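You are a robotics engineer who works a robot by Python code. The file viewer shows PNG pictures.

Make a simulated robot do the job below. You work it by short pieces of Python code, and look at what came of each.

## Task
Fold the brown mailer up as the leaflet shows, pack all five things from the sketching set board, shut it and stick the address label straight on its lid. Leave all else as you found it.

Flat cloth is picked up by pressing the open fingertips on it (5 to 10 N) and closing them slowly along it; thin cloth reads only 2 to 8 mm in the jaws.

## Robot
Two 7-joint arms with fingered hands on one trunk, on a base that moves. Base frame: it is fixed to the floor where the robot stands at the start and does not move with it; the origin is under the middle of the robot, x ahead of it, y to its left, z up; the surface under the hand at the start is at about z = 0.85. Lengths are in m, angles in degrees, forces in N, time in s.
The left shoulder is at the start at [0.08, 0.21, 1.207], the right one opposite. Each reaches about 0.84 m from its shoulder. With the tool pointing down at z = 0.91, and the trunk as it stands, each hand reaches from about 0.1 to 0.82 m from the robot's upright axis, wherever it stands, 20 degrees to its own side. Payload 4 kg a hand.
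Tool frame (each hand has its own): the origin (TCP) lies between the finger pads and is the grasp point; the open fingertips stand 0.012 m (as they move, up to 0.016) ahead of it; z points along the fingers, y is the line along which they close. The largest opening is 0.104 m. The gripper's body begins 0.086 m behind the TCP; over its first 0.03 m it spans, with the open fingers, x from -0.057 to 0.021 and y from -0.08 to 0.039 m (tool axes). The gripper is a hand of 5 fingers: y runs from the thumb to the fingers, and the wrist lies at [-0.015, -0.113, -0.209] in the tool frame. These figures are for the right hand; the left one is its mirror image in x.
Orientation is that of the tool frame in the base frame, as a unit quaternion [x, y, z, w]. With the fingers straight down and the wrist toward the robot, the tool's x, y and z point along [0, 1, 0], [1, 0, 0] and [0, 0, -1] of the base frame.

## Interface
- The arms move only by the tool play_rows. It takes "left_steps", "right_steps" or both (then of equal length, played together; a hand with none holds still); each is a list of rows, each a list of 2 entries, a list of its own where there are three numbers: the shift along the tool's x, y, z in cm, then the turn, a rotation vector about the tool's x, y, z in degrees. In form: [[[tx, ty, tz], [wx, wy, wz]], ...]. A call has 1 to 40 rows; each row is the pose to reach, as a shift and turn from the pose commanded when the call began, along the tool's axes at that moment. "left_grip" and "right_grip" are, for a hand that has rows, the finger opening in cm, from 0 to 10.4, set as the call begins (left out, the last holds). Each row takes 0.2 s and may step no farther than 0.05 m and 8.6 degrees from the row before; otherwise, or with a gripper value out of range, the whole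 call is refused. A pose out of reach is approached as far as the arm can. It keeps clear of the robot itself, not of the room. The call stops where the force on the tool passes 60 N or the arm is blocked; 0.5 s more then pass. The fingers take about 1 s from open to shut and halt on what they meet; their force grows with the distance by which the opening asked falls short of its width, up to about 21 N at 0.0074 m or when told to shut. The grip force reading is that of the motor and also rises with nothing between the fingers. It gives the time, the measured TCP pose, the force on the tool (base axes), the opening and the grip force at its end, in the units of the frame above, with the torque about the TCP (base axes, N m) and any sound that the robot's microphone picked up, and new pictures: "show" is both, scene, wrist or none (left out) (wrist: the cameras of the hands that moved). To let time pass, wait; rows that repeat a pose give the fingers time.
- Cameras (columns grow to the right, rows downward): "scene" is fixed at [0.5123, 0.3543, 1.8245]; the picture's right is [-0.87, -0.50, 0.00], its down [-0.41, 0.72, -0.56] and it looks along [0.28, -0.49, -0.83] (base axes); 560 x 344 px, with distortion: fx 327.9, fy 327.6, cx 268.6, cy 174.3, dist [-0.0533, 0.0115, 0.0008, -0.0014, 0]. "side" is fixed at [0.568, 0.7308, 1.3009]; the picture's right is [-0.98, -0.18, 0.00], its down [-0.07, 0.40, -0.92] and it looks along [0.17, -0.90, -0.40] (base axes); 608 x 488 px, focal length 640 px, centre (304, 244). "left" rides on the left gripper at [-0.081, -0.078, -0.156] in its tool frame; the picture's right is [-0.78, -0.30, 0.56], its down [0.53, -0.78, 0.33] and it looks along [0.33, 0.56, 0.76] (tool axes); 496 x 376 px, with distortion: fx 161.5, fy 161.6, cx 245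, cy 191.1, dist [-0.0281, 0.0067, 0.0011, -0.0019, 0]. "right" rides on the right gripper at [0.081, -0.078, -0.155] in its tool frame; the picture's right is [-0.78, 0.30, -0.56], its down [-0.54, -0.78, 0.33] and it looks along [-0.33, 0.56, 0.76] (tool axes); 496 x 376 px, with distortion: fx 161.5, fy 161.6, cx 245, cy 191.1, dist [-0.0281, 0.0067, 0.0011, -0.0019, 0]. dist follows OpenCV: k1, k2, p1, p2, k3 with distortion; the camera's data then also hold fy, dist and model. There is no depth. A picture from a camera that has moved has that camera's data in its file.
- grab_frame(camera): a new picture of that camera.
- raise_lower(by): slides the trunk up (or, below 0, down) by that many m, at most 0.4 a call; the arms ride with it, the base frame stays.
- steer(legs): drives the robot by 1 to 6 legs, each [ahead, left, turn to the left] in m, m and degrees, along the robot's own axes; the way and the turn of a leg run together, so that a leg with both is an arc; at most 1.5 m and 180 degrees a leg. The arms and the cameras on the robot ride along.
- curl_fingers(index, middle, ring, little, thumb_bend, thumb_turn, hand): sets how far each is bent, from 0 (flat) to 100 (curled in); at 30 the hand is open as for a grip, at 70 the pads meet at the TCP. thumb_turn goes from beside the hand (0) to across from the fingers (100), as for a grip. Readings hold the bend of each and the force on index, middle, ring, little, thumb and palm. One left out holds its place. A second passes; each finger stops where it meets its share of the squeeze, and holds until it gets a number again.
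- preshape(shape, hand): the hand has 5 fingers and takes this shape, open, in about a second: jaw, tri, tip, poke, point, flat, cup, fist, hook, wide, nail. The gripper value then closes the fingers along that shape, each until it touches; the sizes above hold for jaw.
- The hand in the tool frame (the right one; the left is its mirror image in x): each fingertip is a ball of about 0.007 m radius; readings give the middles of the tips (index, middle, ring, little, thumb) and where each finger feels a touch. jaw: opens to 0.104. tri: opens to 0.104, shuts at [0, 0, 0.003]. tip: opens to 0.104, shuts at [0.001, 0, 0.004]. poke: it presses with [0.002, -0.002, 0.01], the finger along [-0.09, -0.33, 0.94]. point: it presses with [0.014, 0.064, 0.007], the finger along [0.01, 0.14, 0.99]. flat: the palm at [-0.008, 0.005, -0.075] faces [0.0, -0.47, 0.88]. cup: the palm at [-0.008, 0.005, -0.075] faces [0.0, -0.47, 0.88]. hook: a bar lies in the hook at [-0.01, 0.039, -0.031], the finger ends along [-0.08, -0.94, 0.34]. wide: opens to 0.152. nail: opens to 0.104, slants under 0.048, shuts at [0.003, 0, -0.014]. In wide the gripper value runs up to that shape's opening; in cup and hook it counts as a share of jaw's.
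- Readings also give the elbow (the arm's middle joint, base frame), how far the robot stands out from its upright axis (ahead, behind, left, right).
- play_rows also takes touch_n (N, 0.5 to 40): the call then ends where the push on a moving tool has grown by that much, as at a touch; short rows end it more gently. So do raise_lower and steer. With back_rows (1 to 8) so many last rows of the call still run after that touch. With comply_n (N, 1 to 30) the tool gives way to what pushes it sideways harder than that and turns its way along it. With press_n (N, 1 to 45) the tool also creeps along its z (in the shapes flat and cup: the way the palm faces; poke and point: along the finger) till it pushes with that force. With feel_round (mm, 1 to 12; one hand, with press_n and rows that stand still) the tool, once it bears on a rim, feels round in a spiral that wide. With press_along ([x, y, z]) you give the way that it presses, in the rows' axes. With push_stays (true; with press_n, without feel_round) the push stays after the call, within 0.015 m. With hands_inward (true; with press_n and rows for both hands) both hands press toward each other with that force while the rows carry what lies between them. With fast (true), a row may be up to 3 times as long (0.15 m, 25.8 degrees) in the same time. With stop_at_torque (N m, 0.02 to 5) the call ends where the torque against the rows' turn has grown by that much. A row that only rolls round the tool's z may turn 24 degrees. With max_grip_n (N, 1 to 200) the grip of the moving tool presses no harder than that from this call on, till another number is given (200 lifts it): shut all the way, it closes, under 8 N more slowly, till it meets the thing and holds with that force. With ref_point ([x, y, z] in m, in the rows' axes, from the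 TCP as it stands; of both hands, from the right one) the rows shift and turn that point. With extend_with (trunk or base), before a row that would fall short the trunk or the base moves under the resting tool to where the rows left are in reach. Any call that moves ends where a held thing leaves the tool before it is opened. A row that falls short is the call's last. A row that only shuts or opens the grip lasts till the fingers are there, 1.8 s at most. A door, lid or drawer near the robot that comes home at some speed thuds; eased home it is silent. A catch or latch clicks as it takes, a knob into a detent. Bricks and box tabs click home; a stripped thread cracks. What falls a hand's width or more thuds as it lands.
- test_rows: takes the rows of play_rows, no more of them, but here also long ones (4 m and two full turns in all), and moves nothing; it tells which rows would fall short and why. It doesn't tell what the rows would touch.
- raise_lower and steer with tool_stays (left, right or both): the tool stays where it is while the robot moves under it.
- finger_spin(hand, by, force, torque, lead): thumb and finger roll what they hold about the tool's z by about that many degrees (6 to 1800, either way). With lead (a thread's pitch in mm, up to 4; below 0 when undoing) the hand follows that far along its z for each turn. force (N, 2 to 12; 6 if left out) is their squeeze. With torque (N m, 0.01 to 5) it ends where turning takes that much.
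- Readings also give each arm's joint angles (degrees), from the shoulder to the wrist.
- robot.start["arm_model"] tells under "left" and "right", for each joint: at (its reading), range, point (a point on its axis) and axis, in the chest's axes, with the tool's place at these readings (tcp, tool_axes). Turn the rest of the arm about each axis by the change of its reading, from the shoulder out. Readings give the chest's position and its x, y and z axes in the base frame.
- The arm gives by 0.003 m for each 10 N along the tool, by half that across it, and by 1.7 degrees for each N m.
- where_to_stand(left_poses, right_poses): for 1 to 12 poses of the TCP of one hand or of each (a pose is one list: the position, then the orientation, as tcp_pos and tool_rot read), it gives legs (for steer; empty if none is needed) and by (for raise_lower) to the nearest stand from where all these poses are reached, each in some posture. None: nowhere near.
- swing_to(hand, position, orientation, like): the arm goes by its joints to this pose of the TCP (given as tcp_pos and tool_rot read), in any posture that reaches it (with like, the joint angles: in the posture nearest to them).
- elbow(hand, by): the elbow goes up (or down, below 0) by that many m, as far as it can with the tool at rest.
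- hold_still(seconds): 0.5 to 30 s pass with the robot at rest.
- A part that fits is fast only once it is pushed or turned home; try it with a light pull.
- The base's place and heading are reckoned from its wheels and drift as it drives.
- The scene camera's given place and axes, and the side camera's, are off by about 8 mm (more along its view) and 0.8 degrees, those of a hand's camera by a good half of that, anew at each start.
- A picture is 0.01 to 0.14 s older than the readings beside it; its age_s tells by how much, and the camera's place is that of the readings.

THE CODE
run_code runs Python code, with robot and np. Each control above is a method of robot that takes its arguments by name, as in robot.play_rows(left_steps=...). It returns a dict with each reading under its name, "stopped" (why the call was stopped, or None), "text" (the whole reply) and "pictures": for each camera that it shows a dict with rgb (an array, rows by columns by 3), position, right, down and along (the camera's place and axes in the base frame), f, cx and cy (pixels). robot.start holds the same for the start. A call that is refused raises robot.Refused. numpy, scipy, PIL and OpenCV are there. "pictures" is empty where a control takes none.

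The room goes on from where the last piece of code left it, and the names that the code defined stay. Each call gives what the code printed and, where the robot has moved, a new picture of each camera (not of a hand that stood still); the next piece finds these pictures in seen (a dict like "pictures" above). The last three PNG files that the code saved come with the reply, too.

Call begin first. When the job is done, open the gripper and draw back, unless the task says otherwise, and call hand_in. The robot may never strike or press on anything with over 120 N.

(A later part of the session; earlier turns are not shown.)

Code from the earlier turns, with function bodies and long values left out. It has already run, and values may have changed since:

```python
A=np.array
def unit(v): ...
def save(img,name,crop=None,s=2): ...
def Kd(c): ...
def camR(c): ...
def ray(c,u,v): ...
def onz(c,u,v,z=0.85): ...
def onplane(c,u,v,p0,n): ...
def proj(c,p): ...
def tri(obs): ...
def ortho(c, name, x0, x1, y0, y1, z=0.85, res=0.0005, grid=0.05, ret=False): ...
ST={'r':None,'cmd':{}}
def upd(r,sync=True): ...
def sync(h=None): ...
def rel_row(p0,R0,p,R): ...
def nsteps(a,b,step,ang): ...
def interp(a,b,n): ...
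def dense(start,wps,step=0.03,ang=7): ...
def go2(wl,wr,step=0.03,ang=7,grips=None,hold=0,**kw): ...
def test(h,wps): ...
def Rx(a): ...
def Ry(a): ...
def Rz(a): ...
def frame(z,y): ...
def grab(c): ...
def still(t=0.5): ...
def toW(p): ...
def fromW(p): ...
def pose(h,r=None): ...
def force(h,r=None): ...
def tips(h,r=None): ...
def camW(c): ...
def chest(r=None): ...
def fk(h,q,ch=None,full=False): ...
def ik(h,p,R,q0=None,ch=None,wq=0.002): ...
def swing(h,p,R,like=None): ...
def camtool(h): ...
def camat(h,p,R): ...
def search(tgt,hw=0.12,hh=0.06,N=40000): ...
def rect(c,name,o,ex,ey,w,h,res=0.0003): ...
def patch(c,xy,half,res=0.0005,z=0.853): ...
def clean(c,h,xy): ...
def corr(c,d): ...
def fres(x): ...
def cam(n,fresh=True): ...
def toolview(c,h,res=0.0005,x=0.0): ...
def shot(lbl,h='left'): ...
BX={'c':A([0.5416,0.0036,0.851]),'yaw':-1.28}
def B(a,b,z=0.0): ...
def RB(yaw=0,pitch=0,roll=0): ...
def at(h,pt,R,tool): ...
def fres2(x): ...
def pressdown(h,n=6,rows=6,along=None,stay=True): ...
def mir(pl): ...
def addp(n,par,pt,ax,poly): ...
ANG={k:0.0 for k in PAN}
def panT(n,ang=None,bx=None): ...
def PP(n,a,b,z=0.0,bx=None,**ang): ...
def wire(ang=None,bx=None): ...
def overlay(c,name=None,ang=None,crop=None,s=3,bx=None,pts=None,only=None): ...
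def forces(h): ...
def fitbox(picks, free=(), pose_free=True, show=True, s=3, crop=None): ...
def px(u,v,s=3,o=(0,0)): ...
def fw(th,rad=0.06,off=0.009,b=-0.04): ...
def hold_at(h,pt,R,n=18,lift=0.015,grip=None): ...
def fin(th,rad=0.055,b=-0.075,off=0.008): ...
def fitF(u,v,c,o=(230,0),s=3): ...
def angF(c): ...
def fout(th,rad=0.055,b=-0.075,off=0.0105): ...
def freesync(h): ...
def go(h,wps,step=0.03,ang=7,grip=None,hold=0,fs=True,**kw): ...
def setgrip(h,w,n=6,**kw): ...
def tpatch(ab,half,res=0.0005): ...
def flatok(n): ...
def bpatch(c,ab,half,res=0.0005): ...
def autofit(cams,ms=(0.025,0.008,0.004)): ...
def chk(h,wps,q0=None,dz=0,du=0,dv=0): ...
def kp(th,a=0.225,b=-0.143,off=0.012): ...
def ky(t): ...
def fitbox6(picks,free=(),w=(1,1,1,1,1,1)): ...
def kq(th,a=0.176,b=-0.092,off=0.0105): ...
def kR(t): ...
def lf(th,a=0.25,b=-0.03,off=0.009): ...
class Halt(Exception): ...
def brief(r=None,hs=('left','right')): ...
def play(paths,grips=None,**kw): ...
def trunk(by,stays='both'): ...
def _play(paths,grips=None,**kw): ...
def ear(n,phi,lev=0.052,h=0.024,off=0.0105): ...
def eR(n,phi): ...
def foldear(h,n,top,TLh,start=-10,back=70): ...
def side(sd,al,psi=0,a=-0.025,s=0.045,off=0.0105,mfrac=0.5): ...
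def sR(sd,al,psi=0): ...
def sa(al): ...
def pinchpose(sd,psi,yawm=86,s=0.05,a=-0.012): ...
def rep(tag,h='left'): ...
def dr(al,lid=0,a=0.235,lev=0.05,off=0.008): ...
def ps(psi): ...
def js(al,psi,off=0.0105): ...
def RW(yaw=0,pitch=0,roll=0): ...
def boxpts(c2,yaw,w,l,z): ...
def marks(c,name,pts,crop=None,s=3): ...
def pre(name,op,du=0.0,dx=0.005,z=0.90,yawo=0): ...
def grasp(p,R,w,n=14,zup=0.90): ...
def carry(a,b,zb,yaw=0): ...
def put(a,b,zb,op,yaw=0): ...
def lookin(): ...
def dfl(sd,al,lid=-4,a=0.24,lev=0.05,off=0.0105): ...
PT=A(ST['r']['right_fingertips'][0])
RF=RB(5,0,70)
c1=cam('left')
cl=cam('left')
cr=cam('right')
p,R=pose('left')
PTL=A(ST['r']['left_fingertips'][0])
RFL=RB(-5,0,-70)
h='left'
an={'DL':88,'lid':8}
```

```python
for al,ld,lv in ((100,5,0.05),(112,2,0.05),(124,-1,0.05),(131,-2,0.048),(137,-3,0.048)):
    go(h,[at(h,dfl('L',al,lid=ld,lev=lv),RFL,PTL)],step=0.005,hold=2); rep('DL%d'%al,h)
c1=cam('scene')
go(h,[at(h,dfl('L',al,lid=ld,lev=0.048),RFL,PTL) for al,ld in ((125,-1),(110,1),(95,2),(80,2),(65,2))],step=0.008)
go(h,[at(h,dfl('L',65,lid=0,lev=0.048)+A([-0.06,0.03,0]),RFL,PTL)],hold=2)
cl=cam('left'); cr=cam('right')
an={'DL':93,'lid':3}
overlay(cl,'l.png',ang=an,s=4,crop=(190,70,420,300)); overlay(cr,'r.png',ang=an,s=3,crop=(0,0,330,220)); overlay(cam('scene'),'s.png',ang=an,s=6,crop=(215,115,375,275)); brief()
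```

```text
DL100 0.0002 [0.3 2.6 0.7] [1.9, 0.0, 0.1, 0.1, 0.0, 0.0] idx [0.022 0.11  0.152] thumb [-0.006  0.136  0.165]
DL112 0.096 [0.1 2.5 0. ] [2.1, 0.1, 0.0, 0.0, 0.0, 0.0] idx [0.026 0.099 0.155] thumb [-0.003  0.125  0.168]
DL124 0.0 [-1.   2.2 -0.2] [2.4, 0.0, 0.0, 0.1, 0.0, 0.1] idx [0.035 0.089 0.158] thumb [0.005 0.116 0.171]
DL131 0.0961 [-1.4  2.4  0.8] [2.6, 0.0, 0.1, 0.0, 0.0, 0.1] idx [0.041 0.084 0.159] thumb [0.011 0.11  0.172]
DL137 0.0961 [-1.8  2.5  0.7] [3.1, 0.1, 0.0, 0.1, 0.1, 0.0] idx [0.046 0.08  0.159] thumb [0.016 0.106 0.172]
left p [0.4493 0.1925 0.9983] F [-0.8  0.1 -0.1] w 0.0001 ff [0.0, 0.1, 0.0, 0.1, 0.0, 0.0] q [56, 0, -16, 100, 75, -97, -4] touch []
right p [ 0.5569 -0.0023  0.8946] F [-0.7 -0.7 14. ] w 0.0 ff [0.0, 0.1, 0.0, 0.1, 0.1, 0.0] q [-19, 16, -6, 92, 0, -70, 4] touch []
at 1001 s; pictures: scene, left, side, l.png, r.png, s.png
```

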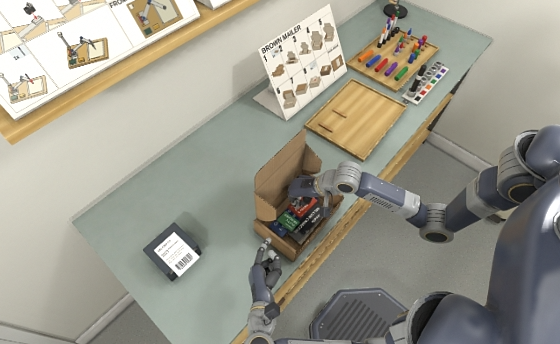

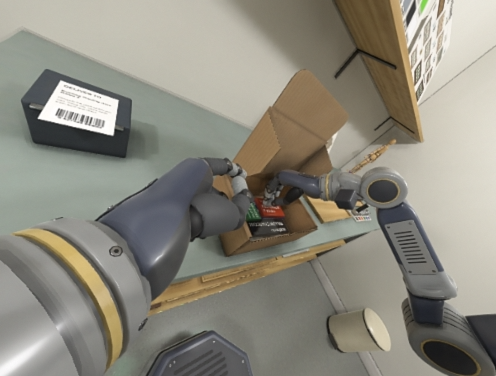

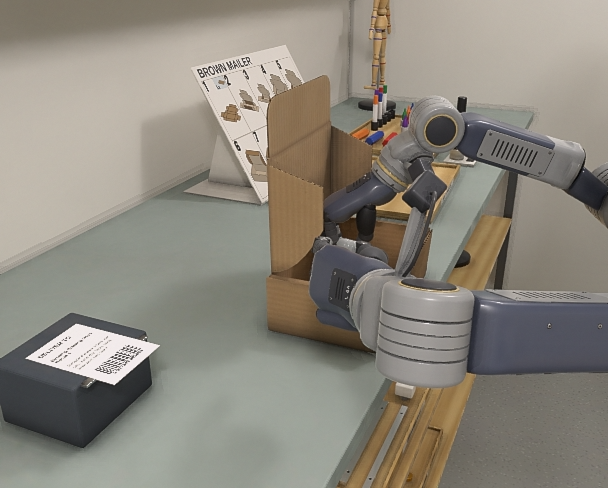

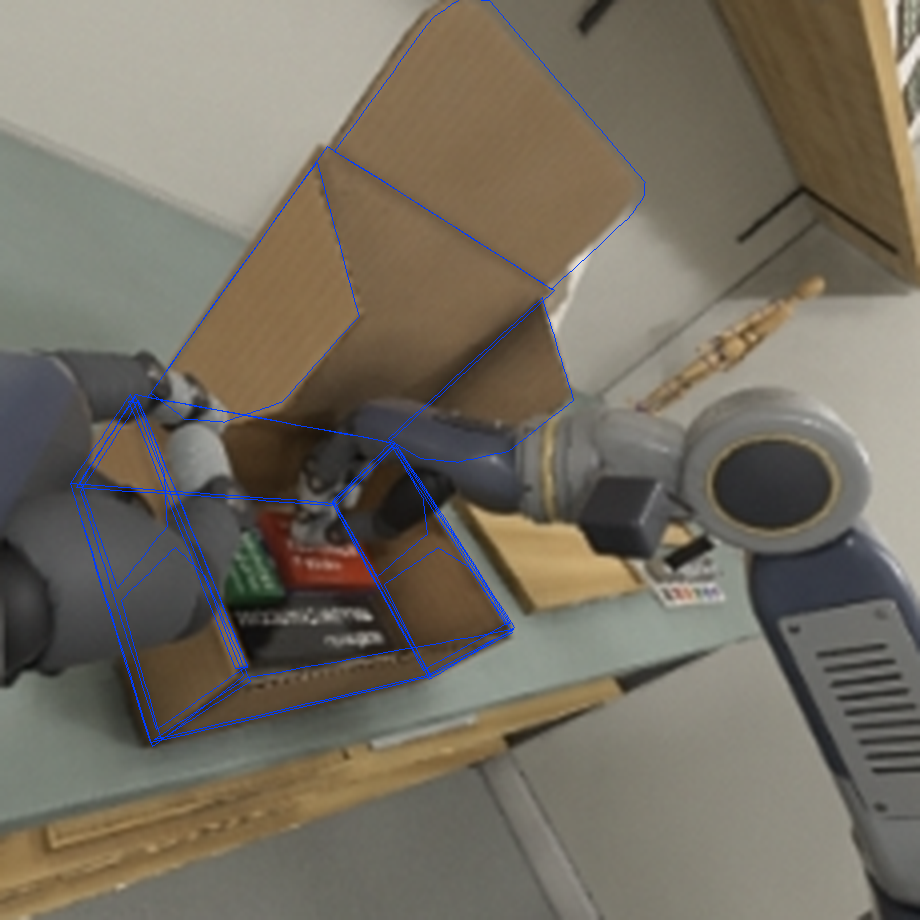

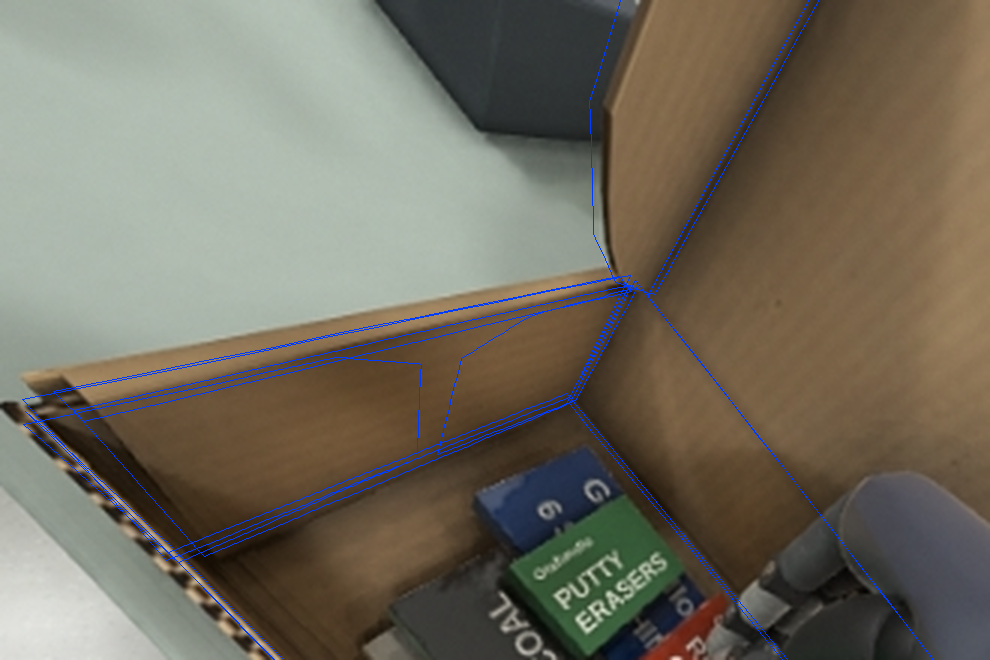

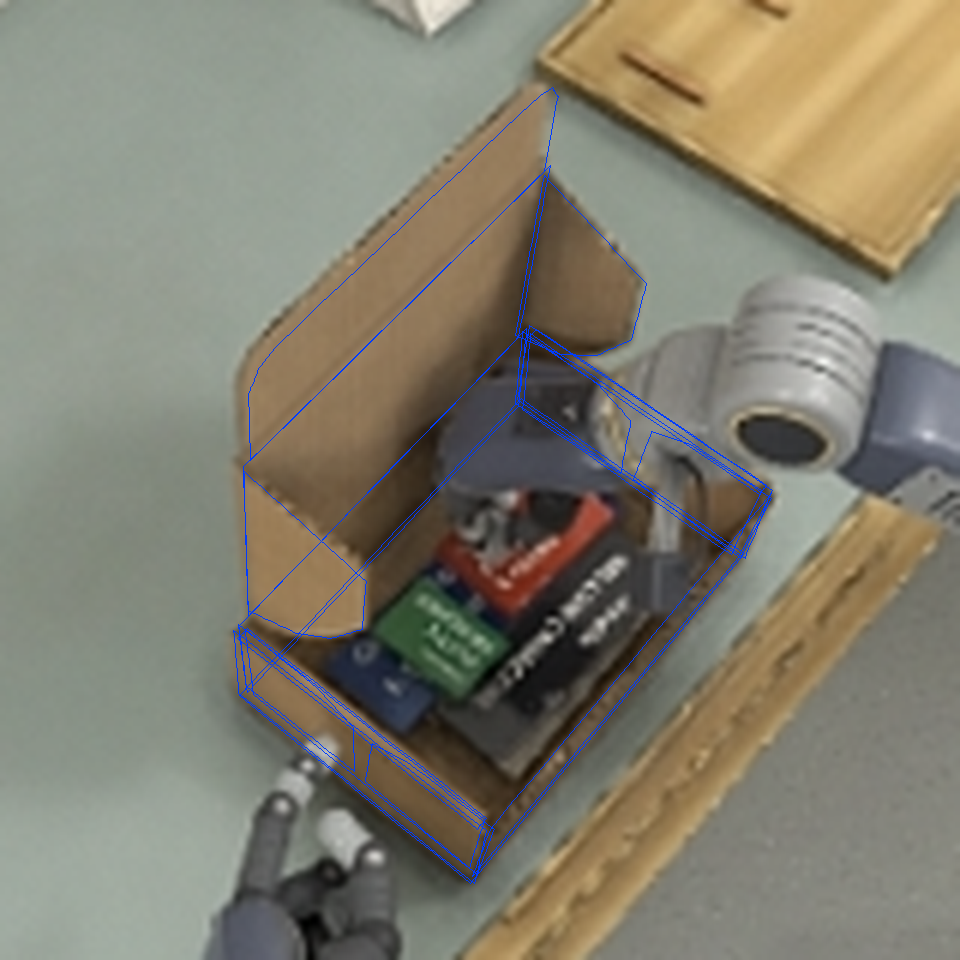

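```python
ANG.update(DL=96,lid=1.5)
def tk(T,lid=1.5,b=0.0,lev=0.057,off=0.0105): return PP('T',0.3095+lev,b,-off,T=T,lid=lid)
def sup(d=0.013,lid=1.5,b=0.0,off=0.0075): return PP('lid',0.3095-d,b,off,lid=lid)
def bc(p): return ((p-BX['c'])@Rz(BX['yaw'])).round(4)
for T in (0,45,90,112): print(T,bc(tk(T)))
print(bc(sup()))
LPL=A([-0.0123,0.095,-0.0226])
for dz in (0,0.1):
    print('dz',dz)
    chk('right',[at('right',tk(T),RB(10,5,30),PT) for T in (0,45,90,112)],dz=dz)
    chk('left',[at('left',sup(d),RB(-28,45),LPL) for d in (0.013,0.05)]+[at('left',sup(0.013,off=0.1),RB(-28,45),LPL)],dz=dz)
# wall shelf front edge from two left views
print(cl['position'])
```

```text
0 [ 0.0924 -0.      0.2861]
45 [ 0.0493 -0.      0.2761]
90 [ 0.0259 -0.      0.2386]
112 [ 0.0265 -0.      0.2166]
[ 0.0737 -0.      0.2162]
dz 0
r [ 0.567 -0.005  1.125] err 0.0000 0.0 [-14.  37.   7. 105.  23. -98.  17.] elb [ 0.3  -0.15  1.04] wr [ 0.47 -0.15  1.29]
r [ 0.524 -0.006  1.115] err 0.0000 0.0 [ -15.   31.    7.  115.   23. -100.   19.] elb [ 0.27 -0.16  1.02] wr [ 0.42 -0.15  1.28]
r [ 0.5   -0.007  1.078] err 0.0000 0.0 [-16.  20.   7. 119.  23. -94.  18.] elb [ 0.22 -0.17  1.  ] wr [ 0.4  -0.15  1.24]
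r [ 0.501 -0.007  1.056] err 0.0000 0.0 [-16.  16.   7. 118.  24. -89.  16.] elb [ 0.2  -0.18  1.  ] wr [ 0.4  -0.15  1.22]
l [0.569 0.052 0.987] err 0.0000 0.0 [ 33.  -9. -41. 104.  45. -25. -51.] elb [0.08 0.2  0.99] wr [0.37 0.17 1.05]
l [0.569 0.052 0.95 ] err 0.0000 0.0 [ 30. -10. -37.  98.  60. -21. -67.] elb [0.07 0.2  1.  ] wr [0.37 0.17 1.02]
l [0.477 0.05  0.987] err 0.0000 0.0 [ 23. -31. -27. 117.  59. -26. -75.] elb [-0.02  0.17  1.04] wr [0.28 0.16 1.06]
dz 0.1
r [ 0.567 -0.005  1.125] err 0.0000 0.0 [-12.  22.   4. 102.  25. -81.  11.] elb [ 0.23 -0.17  1.1 ] wr [ 0.47 -0.15  1.29]
r [ 0.524 -0.006  1.115] err 0.0000 0.0 [-13.  14.   4. 110.  25. -80.  12.] elb [ 0.19 -0.18  1.09] wr [ 0.42 -0.15  1.28]
r [ 0.5   -0.007  1.078] err 0.0000 0.0 [-14.   5.   4. 111.  26. -73.  10.] elb [ 0.14 -0.19  1.09] wr [ 0.4  -0.15  1.24]
r [ 0.501 -0.007  1.056] err 0.0000 0.0 [-14.   3.   4. 109.  26. -69.   8.] elb [ 0.13 -0.2   1.09] wr [ 0.4  -0.15  1.22]
l [0.569 0.052 0.987] err 0.0000 0.0 [  46.  -12.  -48.   86.   89.  -23. -102.] elb [0.07 0.18 1.1 ] wr [0.37 0.17 1.05]
l [0.569 0.052 0.95 ] err 0.0000 0.0 [  53.  -12.  -53.   78.  102.  -26. -118.] elb [0.08 0.17 1.1 ] wr [0.37 0.17 1.02]
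l [0.477 0.05  0.987] err 0.0000 0.0 [  40.  -33.  -30.   97.   90.  -36. -115.] elb [-0.    0.12  1.15] wr [0.28 0.16 1.06]
[0.3793 0.3188 1.1245]
at 1001 s; pictures: none, as the robot has not moved
```

```python
sync('right'); p,R=pose('right')
go('right',[(p+A([-0.003,0,0.02]),R)],step=0.005)
RT=RB(10,5,30)
go('right',[(B(-0.02,-0.02,0.12),RB(20)),(B(-0.05,-0.04,0.2),RB(15,10,10)),(B(-0.03,-0.05,0.33),RT)],step=0.025)
upd(robot.preshape(shape='point',hand='right')); PT=A(ST['r']['right_fingertips'][0]); print(PT)
RS=RB(-22,45)
upd(robot.curl_fingers(index=0,middle=100,ring=100,little=100,thumb_bend=100,thumb_turn=100,hand='left')); LPL=A(ST['r']['left_fingertips'][0]); print(LPL)
bb=-0.01
go('left',[(A([0.43,0.20,1.0]),RB(-15,25,-35)),at('left',sup(0.02,b=0.04,off=0.13),RB(-26,42),LPL),at('left',sup(0.013,b=bb,off=0.04),RS,LPL)],step=0.02,hold=2)
go('right',[at('right',tk(0,b=bb,lev=0.10,off=0.02),RT,PT)],step=0.02,hold=2)
overlay(cam('left'),'l.png',s=2,pts=[sup(b=bb)]); overlay(cam('right'),'r.png',s=2); overlay(cam('side'),'s.png',s=3,crop=(200,0,500,380),pts=[tips('left')[0],tips('right')[0]]); brief()
```

```text
!! right off by 0.008 | None
[ 0.0144  0.0637 -0.0015]
[-0.0125  0.0964 -0.0258]
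left p [0.5344 0.039  0.9831] F [ 0.   0.1 -0.1] w 0.0457 ff [0.0, 0.0, 0.1, 0.1, 0.0, 0.0] q [39, -24, -47, 110, 38, -19, -57] touch []
right p [ 0.5798 -0.016   1.1689] F [0.2 0.1 0.1] w 0.0001 ff [0.1, 0.0, 0.0, 0.0, 0.0, 0.0] q [-7, 46, 0, 103, 28, -103, 22] touch []
at 1017 s; pictures: scene, right, left, side, l.png, r.png, s.png
```

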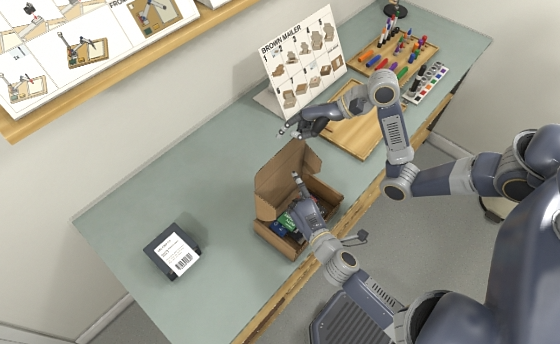

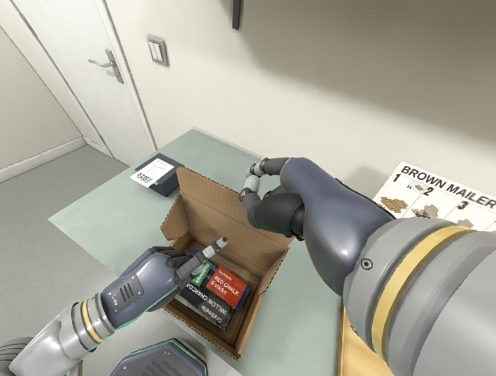

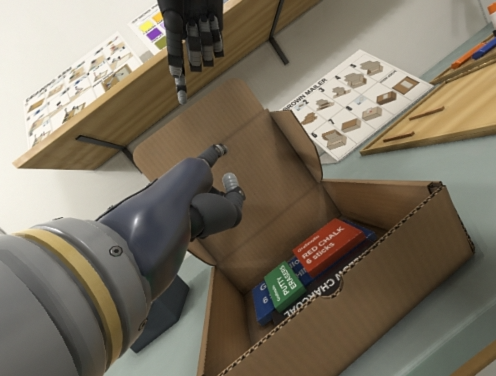

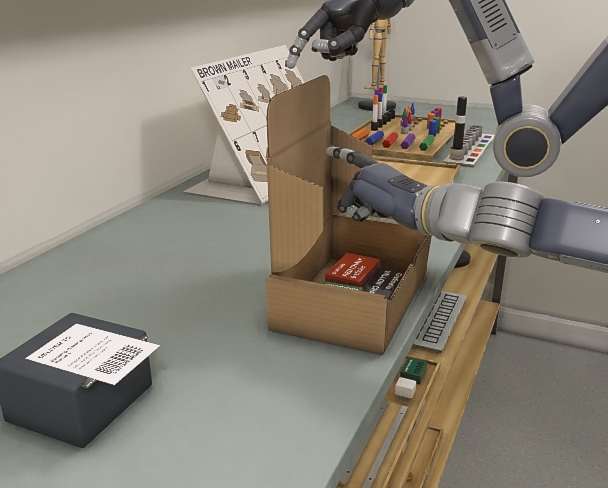

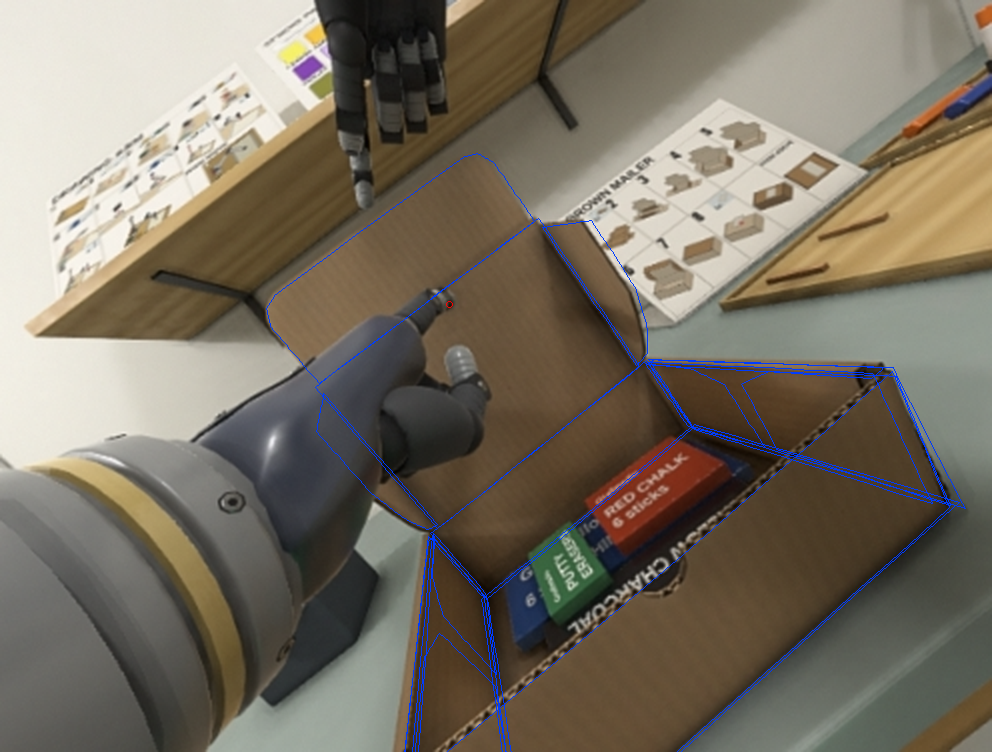

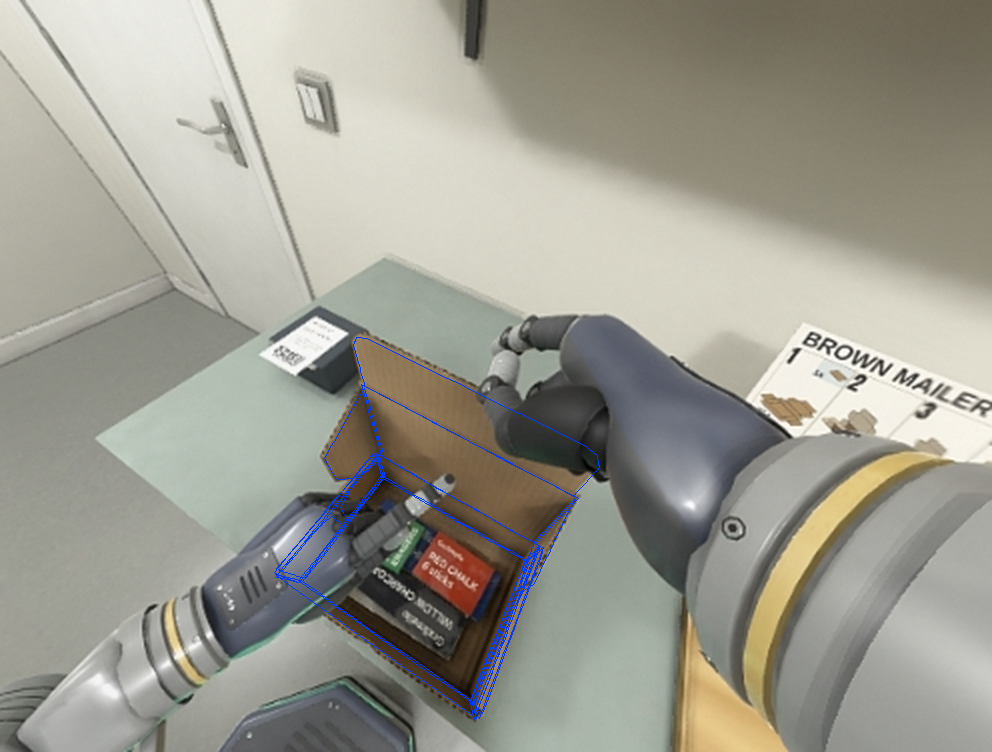

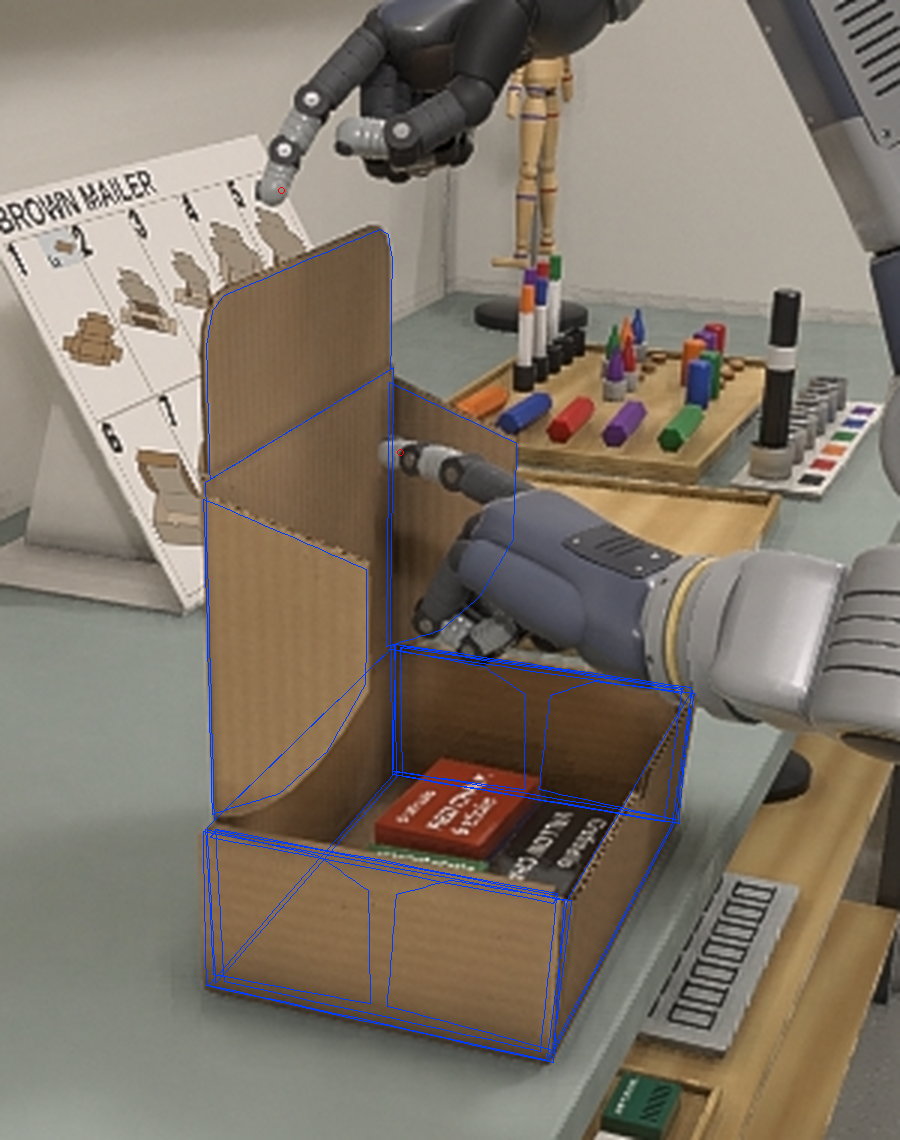

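```python
LD=9
go('left',[at('left',sup(0.013,lid=LD,b=bb),RS,LPL)],step=0.005,hold=1)
go('right',[at('right',tk(0,b=bb,lev=0.057,off=0.02),RT,PT)],step=0.008,hold=1); rep('behind','right')
go('right',[at('right',tk(0,lid=l,b=bb),RT,PT) for l in (1.5,5,LD)],step=0.005,hold=2); rep('lid','right'); rep('   ','left')
for T in (10,20,30,42):
    go('right',[at('right',tk(T,lid=LD,b=bb),RT,PT)],step=0.004,hold=2); rep('T%d'%T,'right'); rep('   ','left')
an={'T':42,'lid':LD}
overlay(cam('left'),'l.png',ang=an,s=2); overlay(cam('side'),'s.png',ang=an,s=3,crop=(200,0,500,380))
```

```text
behind 0.0001 [0.2 0.5 0.7] [0.1, 0.0, 0.1, 0.0, 0.0, 0.0] idx [ 0.1   -0.011  0.284] thumb [ 0.07  -0.026  0.307]
lid 0.0001 [ 1.4 -0.1  0.8] [1.2, 0.1, 0.0, 0.1, 0.0, 0.0] idx [ 0.064 -0.011  0.284] thumb [ 0.033 -0.026  0.307]
    0.0455 [-1.3 -0.1 -0. ] [1.6, 0.0, 0.0, 0.1, 0.1, 0.1] idx [ 0.055 -0.008  0.209] thumb [0.009 0.01  0.174]
T10 0.0001 [ 2.9 -0.1  0.4] [2.6, 0.0, 0.0, 0.1, 0.0, 0.1] idx [ 0.056 -0.011  0.285] thumb [ 0.023 -0.026  0.307]
    0.0461 [-3.4 -0.1 -1. ] [3.4, 0.1, 0.0, 0.0, 0.0, 0.0] idx [ 0.055 -0.01   0.214] thumb [0.01  0.008 0.176]
T20 0.0001 [4.  0.2 0.2] [4.0, 0.0, 0.0, 0.0, 0.1, 0.0] idx [ 0.046 -0.009  0.281] thumb [ 0.015 -0.025  0.304]
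    0.0464 [-5.1  0.2 -1.3] [5.1, 0.1, 0.0, 0.0, 0.1, 0.0] idx [ 0.056 -0.01   0.213] thumb [0.009 0.008 0.176]
T30 0.0001 [ 4.3 -0.1  1.6] [4.0, 0.0, 0.0, 0.0, 0.0, 0.0] idx [ 0.036 -0.009  0.279] thumb [ 0.005 -0.025  0.302]
    0.0472 [-5.  -0.1 -2.5] [4.6, 0.1, 0.1, 0.0, 0.0, 0.0] idx [ 0.054 -0.01   0.213] thumb [0.009 0.011 0.176]
T42 0.0959 [ 4.7 -0.   2.6] [5.2, 0.0, 0.0, 0.0, 0.0, 0.1] idx [ 0.026 -0.011  0.273] thumb [-0.005 -0.026  0.296]
    0.0485 [-5.4  0.3 -3. ] [6.1, 0.1, 0.0, 0.1, 0.0, 0.0] idx [ 0.054 -0.016  0.216] thumb [0.01  0.006 0.176]
at 1028 s; pictures: scene, right, left, side, l.png, s.png
```

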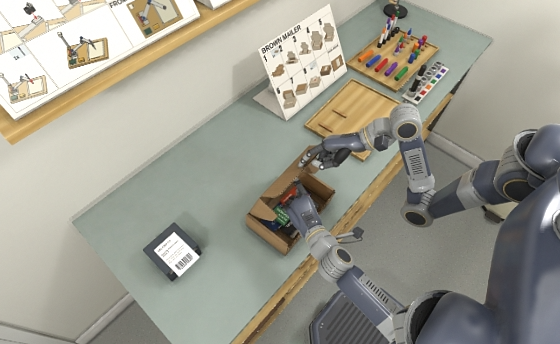

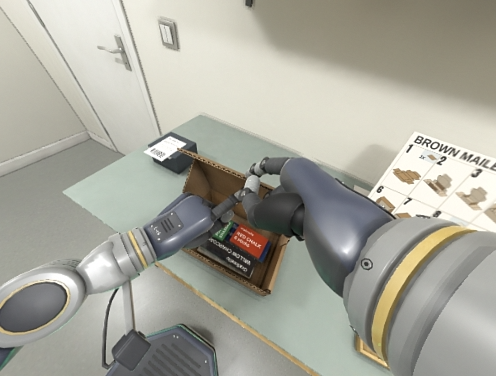

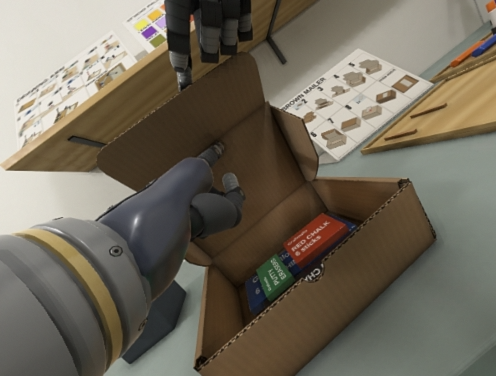

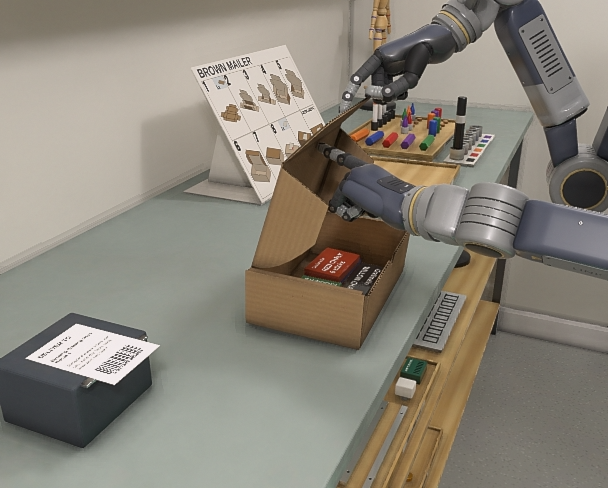

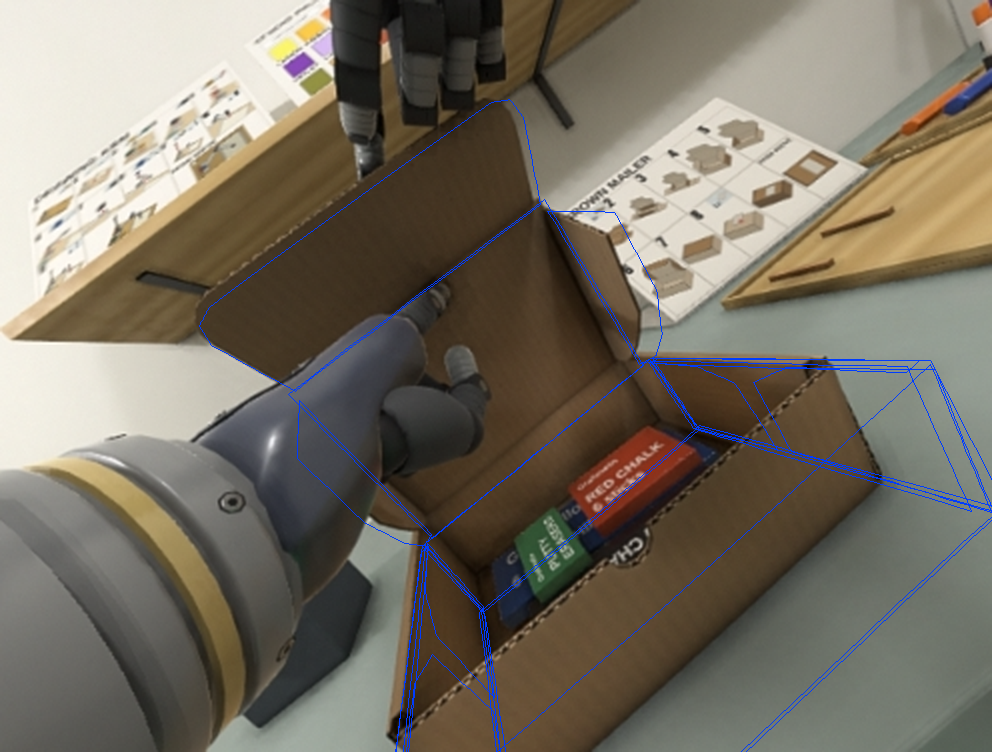

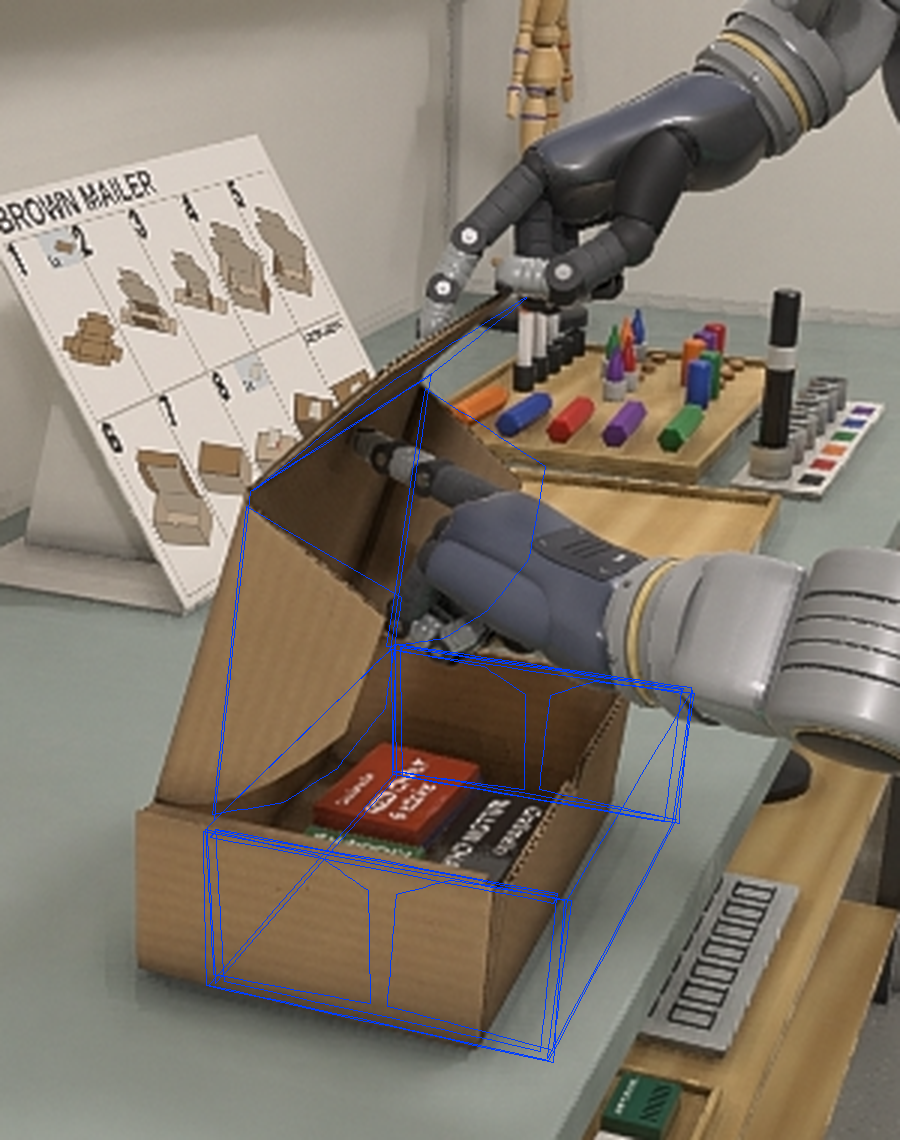

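```python
for T in (52,62,72):
    go('right',[at('right',tk(T,lid=LD,b=bb),RT,PT)],step=0.004,hold=2); rep('T%d'%T,'right'); rep('   ','left')
bx2={'c':BX['c']+A([0.033,0,0]),'yaw':1.8}
an={'T':58,'lid':22}
overlay(cam('left'),'l.png',ang=an,s=2,bx=bx2); overlay(cam('side'),'s.png',ang=an,s=3,crop=(200,0,500,380),bx=bx2)
```

```text
T52 0.0001 [3.7 0.4 2.6] [4.2, 0.0, 0.0, 0.0, 0.1, 0.1] idx [ 0.02  -0.009  0.267] thumb [-0.011 -0.025  0.289]
    0.0475 [-4.6 -0.9 -2.3] [4.1, 0.0, 0.1, 0.0, 0.0, 0.0] idx [ 0.056 -0.008  0.214] thumb [0.009 0.008 0.175]
T62 0.0958 [3.  1.  2.2] [3.6, 0.1, 0.1, 0.0, 0.1, 0.0] idx [ 0.013 -0.011  0.256] thumb [-0.018 -0.026  0.281]
    0.0473 [-2.9 -0.3 -3. ] [4.6, 0.0, 0.1, 0.1, 0.0, 0.0] idx [ 0.055 -0.014  0.213] thumb [0.01  0.009 0.175]
T72 0.0958 [2.3 0.8 2.4] [3.6, 0.1, 0.0, 0.1, 0.1, 0.1] idx [ 0.007 -0.011  0.247] thumb [-0.023 -0.026  0.27 ]
    0.0427 [-3.5 -0.1 -0.6] [3.7, 0.0, 0.0, 0.1, 0.0, 0.0] idx [ 0.055 -0.015  0.207] thumb [0.011 0.007 0.177]
at 1033 s; pictures: scene, right, left, side, l.png, s.png
```

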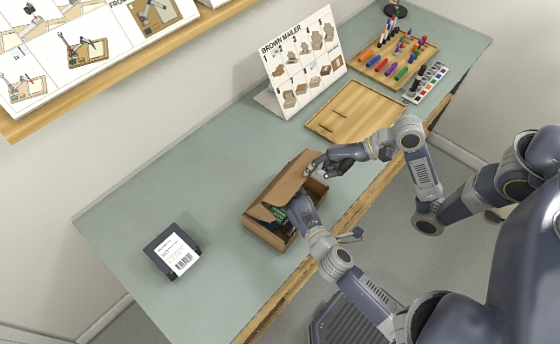

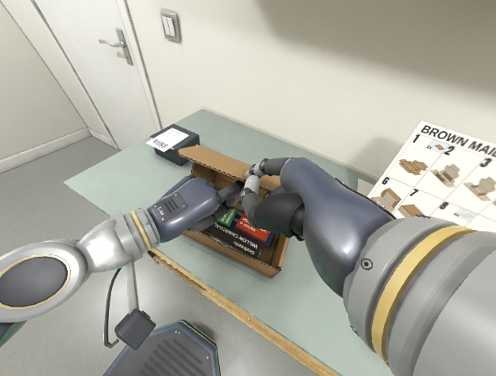

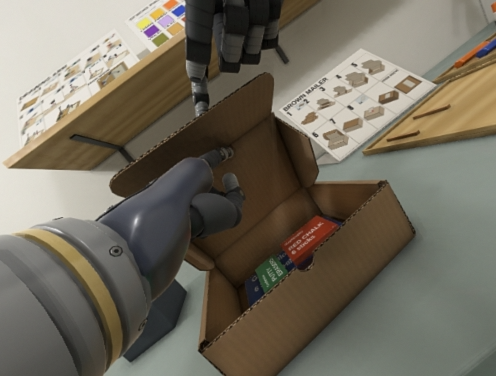

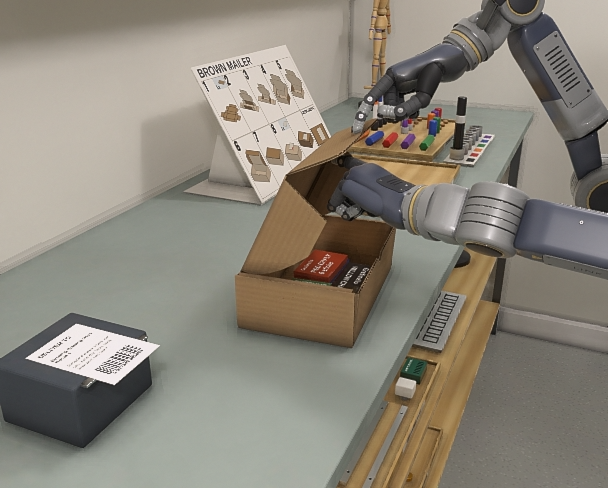

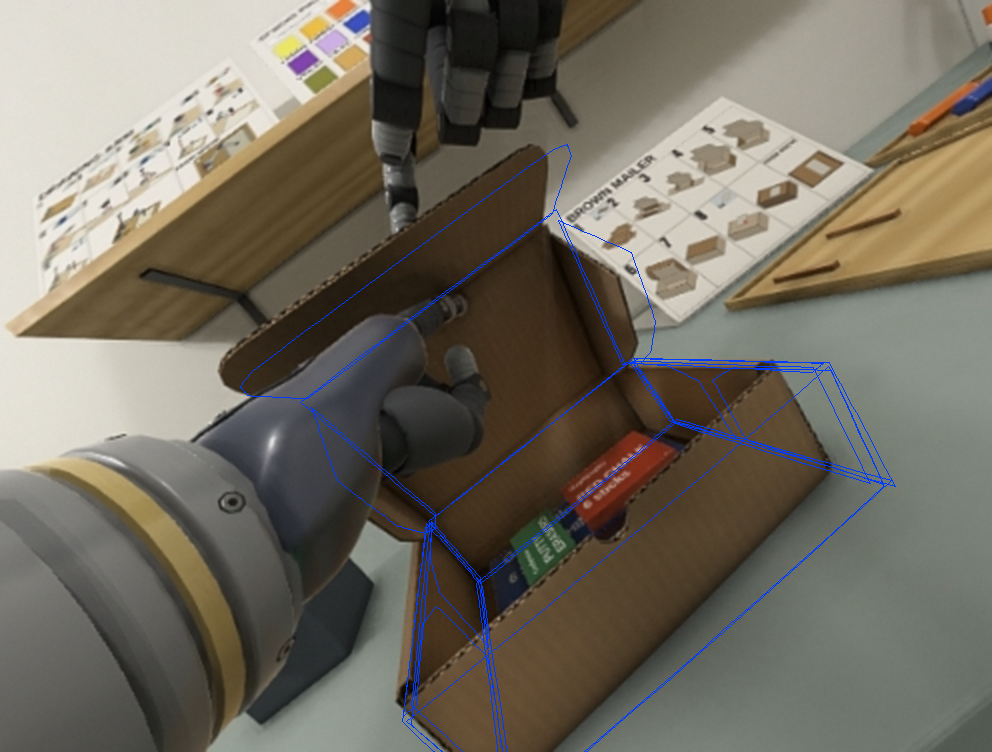

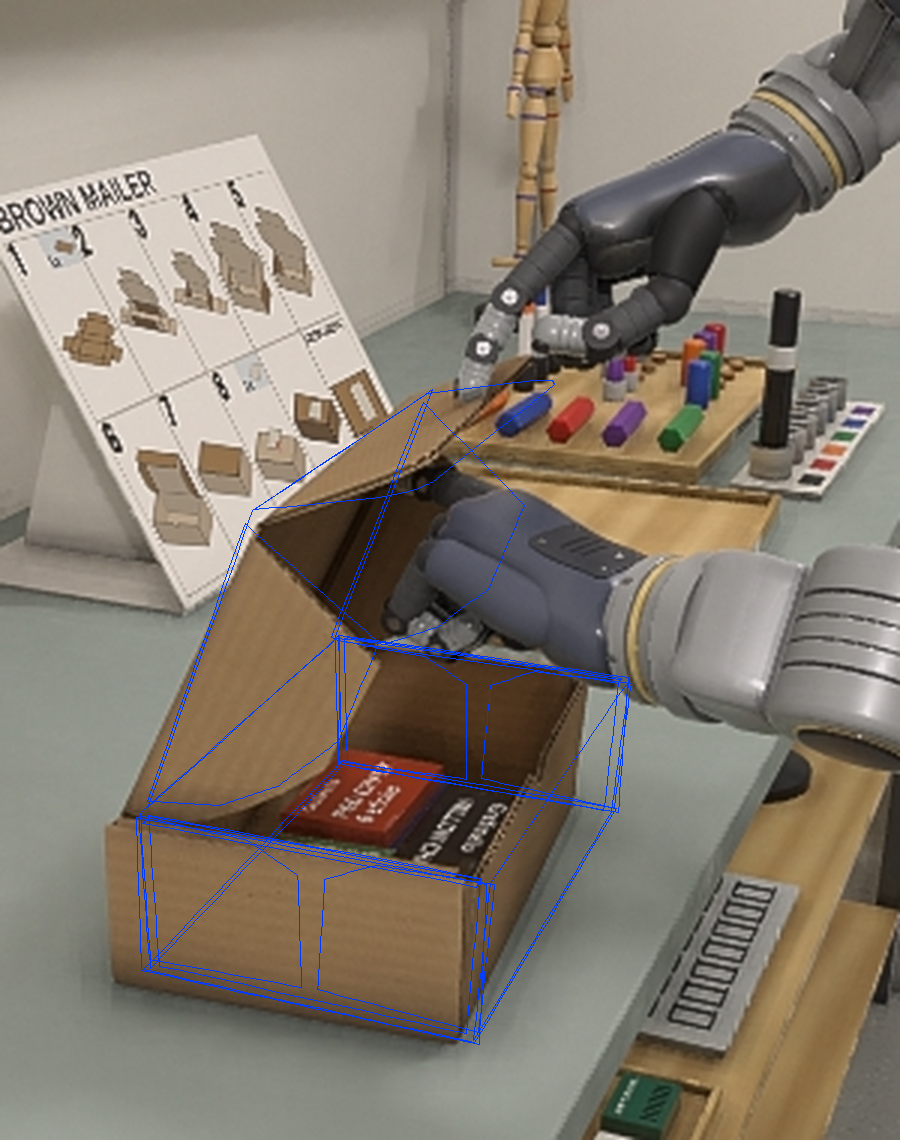

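```python
go('right',[at('right',tk(T,lid=LD,b=bb,lev=0.055),RT,PT) for T in (55,40,25,10)]+[at('right',tk(0,lid=-3,b=bb,lev=0.055),RT,PT),at('right',tk(0,lid=-12,b=bb,lev=0.06),RT,PT)],step=0.006,hold=2); rep('rel','right'); rep('  ','left')
p,R=pose('right')
go('right',[(p+A([0.005,0,0.035]),R),(p+A([-0.10,-0.05,0.05]),R)],step=0.015)
go('left',[at('left',sup(0.02,b=0.02,off=0.12),RS,LPL)],step=0.02,hold=2)
cl=cam('left'); cr=cam('right'); cs=cam('scene'); cd=cam('side')
save(cl['rgb'],'l.png',(100,40,440,376),3); save(cr['rgb'],'r.png',(100,100,340,340),4); save(cs['rgb'],'s.png',(215,115,375,275),6); brief()
```

```text
rel 0.0 [-0.7  1.2  4.9] [0.1, 0.0, 0.0, 0.1, 5.2, 0.0] idx [ 0.142 -0.01   0.282] thumb [ 0.11  -0.026  0.306]
   0.047 [ 0.3 -0.2 -0. ] [0.1, 0.0, 0.1, 0.0, 0.1, 0.0] idx [ 0.056 -0.01   0.213] thumb [0.01  0.009 0.175]
left p [0.4555 0.067  0.9764] F [-0.4 -0.4  0.1] w 0.0475 ff [0.1, 0.0, 0.1, 0.0, 0.0, 0.0] q [3, -36, -17, 119, 61, -8, -73] touch []
right p [ 0.5213 -0.0652  1.1736] F [0.  0.1 0.4] w 0.0 ff [0.0, 0.0, 0.0, 0.0, 0.0, 0.1] q [0, 42, 2, 116, 35, -114, 23] touch []
at 1044 s; pictures: scene, right, left, side, l.png, r.png, s.png
```

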